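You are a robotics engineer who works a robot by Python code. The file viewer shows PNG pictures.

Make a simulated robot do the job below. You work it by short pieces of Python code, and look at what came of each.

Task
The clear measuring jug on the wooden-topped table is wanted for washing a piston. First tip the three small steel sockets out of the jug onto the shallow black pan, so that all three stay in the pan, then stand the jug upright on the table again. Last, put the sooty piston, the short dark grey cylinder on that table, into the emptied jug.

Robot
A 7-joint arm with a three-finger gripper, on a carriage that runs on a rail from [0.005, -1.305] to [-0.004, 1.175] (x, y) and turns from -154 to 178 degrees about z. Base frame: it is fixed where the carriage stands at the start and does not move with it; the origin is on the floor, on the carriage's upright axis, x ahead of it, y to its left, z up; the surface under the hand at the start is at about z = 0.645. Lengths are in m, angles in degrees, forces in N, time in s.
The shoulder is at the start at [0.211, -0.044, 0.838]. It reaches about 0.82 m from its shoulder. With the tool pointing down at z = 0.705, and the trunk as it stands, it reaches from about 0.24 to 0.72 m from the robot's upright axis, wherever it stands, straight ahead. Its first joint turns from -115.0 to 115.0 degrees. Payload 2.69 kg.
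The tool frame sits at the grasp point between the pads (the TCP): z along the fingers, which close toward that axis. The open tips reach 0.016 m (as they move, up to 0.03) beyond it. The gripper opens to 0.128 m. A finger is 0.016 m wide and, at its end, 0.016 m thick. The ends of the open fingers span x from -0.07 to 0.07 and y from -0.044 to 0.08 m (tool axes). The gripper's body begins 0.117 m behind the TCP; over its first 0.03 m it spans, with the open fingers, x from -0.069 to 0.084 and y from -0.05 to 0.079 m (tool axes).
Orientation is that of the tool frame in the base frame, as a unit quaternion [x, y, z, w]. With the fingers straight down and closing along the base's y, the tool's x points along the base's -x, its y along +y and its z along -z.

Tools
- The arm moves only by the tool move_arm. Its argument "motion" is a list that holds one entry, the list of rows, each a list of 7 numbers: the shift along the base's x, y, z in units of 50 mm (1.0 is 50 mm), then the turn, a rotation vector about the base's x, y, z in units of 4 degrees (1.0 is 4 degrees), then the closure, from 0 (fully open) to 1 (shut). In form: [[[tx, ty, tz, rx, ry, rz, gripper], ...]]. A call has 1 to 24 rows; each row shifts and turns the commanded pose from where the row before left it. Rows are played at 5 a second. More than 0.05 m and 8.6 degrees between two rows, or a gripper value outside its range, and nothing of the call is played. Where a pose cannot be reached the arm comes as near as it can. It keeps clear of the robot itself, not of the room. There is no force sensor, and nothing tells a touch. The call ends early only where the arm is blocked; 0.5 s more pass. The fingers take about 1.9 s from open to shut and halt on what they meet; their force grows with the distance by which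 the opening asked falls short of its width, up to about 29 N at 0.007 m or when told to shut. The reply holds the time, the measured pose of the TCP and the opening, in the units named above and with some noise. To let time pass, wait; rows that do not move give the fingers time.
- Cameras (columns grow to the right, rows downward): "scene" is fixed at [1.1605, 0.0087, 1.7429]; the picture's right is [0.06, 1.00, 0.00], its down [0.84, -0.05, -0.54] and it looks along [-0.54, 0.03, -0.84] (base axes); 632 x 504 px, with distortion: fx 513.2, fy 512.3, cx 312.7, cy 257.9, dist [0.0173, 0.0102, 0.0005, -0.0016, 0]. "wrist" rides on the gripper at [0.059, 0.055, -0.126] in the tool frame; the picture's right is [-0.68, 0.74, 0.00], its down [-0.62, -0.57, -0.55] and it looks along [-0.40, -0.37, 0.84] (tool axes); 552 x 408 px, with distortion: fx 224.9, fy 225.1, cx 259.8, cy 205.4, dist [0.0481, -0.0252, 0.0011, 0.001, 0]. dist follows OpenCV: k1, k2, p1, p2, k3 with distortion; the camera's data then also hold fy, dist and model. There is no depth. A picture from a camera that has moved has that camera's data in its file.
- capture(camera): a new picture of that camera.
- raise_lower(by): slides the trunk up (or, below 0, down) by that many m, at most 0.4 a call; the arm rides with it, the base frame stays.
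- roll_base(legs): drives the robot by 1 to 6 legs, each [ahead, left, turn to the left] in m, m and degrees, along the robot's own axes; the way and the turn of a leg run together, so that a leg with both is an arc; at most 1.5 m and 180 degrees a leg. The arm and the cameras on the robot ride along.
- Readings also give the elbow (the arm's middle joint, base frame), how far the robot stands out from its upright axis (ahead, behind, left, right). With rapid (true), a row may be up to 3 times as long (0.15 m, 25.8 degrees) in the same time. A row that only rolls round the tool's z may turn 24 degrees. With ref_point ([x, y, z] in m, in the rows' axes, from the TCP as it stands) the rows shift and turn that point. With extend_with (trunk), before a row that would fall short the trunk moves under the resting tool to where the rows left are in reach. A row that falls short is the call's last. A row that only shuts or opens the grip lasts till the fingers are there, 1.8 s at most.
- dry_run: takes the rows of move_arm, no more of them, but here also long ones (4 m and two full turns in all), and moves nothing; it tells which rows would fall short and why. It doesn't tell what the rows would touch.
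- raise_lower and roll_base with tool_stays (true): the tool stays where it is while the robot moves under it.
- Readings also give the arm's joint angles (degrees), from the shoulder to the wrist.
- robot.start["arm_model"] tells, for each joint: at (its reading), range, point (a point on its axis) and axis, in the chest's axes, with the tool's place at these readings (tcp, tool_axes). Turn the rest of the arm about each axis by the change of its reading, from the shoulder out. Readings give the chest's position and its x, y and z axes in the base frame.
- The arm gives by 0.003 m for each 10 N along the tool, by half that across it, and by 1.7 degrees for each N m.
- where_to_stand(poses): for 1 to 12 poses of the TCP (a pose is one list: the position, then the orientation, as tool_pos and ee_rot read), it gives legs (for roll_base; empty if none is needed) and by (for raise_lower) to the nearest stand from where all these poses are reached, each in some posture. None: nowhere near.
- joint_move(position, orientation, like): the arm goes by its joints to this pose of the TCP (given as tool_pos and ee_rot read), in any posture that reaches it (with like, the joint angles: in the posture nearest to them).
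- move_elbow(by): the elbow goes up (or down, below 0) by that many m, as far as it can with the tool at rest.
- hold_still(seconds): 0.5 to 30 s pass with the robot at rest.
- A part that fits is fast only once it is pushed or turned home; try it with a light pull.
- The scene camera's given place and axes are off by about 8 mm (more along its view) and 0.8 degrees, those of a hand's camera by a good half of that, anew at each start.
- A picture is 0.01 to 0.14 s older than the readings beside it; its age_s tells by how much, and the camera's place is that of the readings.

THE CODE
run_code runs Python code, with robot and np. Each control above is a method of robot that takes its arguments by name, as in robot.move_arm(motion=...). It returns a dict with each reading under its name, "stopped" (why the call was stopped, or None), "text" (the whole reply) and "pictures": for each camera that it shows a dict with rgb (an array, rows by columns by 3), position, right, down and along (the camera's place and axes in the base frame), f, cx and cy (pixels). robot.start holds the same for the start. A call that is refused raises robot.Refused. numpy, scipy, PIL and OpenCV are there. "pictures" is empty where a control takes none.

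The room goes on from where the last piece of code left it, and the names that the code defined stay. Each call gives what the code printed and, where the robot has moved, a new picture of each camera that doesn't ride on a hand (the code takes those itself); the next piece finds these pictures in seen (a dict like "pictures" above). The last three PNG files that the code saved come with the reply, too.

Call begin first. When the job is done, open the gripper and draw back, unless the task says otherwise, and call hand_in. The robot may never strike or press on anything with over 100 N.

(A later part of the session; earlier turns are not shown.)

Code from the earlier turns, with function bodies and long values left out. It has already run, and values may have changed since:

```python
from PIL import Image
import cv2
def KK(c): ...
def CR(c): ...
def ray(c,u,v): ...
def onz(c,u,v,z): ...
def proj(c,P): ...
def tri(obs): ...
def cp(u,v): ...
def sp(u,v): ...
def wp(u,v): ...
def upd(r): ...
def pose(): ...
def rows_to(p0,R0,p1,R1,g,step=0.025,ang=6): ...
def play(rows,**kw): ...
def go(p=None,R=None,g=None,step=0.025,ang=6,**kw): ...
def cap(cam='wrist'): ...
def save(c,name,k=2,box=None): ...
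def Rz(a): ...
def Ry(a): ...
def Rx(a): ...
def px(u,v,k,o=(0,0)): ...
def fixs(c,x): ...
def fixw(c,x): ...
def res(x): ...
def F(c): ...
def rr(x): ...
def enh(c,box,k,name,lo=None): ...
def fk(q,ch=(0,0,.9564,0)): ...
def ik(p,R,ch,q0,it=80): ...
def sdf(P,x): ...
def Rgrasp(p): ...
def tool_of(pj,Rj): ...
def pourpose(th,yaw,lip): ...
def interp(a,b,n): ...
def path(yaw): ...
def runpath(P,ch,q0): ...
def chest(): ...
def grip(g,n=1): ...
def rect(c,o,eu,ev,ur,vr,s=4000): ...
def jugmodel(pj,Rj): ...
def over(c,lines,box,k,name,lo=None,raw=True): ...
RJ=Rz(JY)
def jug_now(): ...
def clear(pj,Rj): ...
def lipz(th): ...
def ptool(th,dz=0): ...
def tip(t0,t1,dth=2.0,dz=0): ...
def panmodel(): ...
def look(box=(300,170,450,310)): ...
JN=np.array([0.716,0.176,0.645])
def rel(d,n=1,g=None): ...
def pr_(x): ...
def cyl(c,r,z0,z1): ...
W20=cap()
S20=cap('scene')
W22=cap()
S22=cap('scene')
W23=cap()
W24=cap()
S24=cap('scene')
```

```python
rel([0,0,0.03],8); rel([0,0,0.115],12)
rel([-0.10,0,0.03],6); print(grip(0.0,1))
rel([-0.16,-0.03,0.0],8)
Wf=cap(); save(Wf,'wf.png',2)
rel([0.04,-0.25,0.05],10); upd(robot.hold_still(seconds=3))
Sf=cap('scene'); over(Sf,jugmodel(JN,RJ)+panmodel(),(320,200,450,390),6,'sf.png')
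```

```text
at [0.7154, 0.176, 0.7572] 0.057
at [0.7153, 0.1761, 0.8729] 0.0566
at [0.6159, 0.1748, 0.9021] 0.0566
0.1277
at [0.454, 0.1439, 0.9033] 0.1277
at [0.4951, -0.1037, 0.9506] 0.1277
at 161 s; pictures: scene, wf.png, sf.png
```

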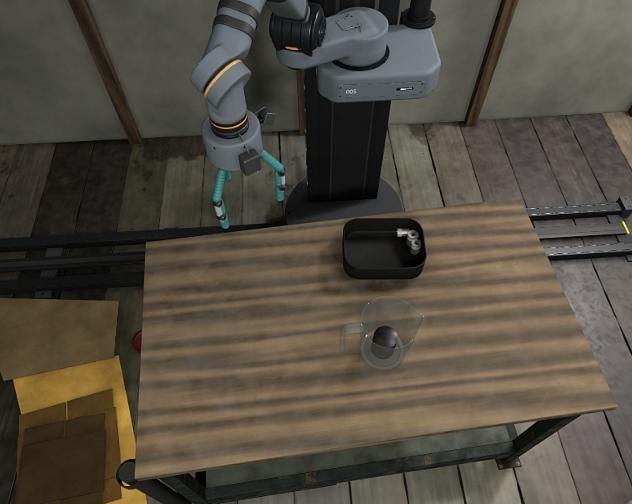

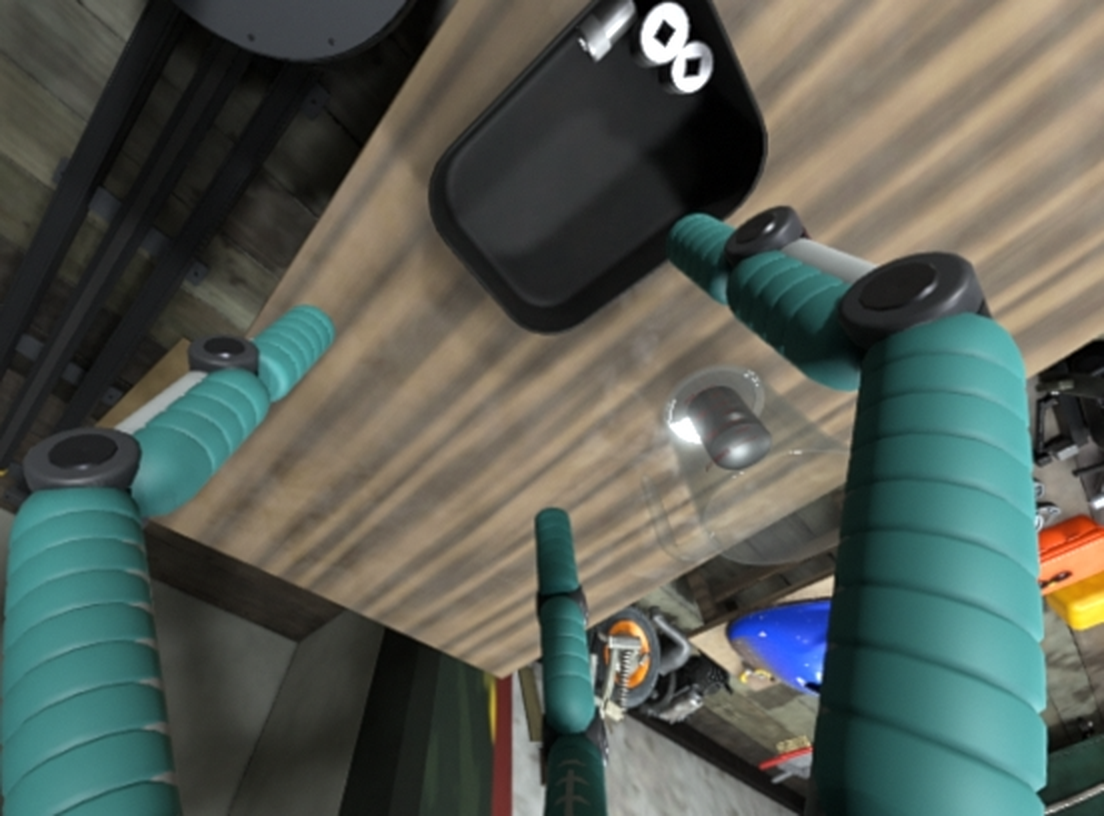

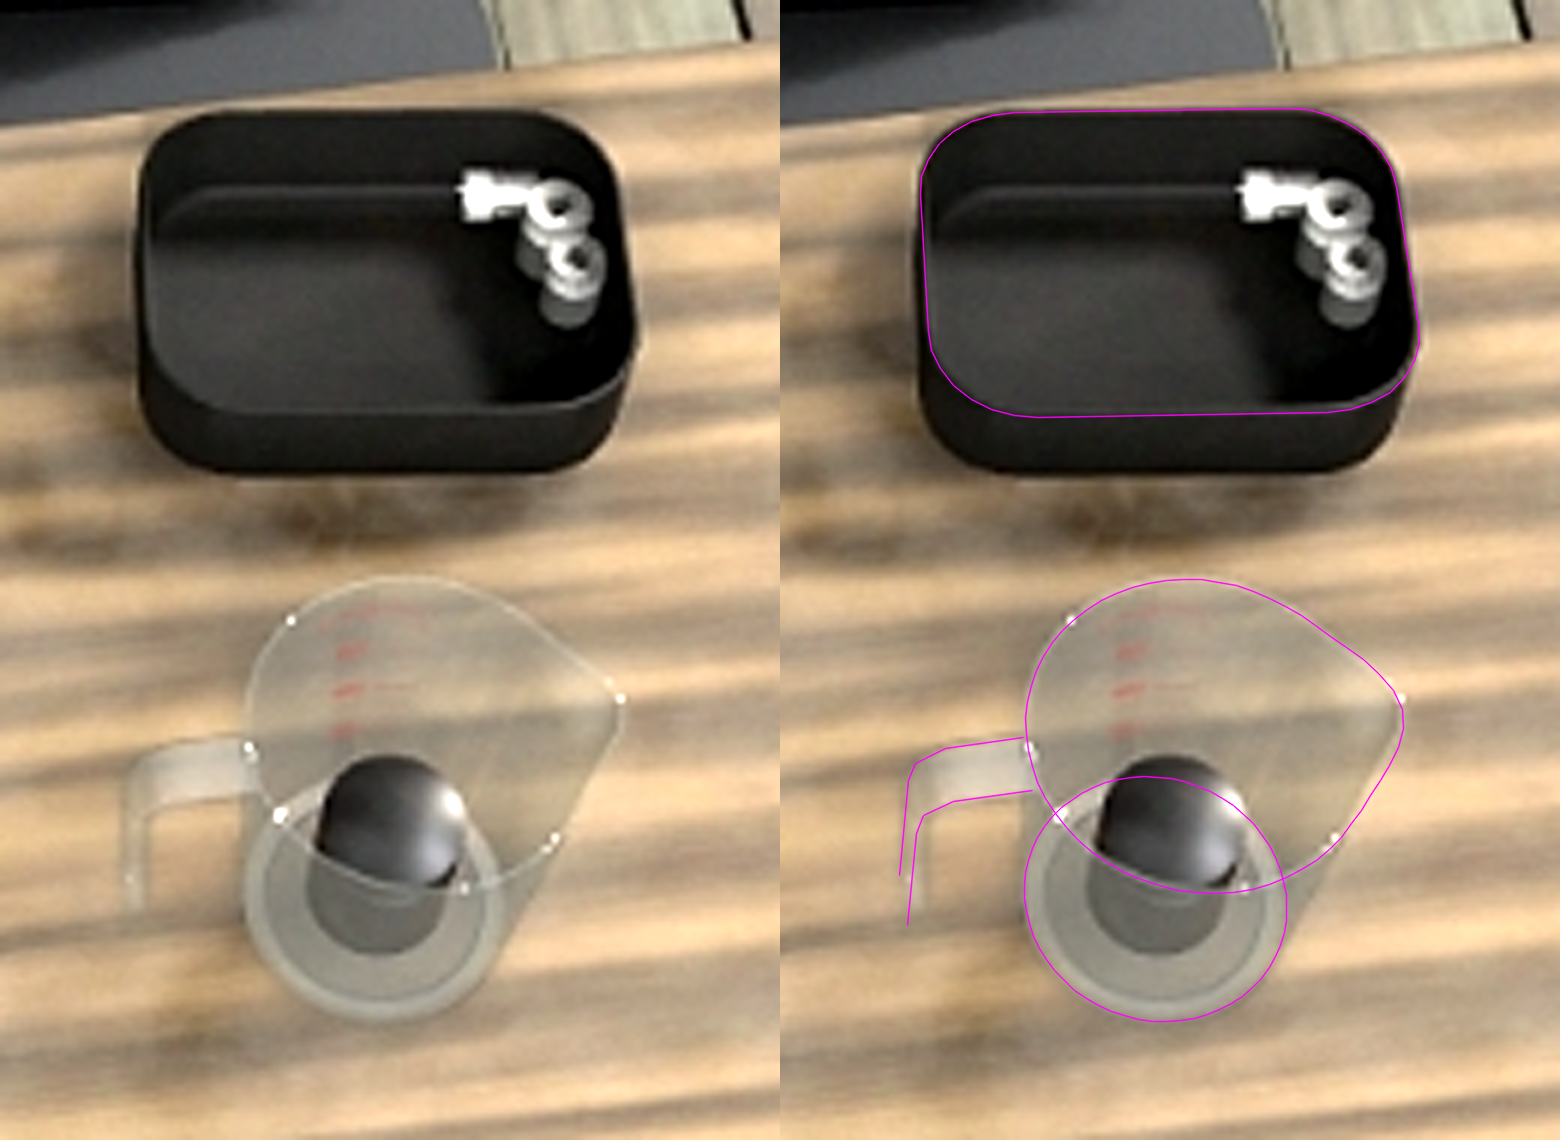

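Request:
hand_in()

```text
Handed in.
```

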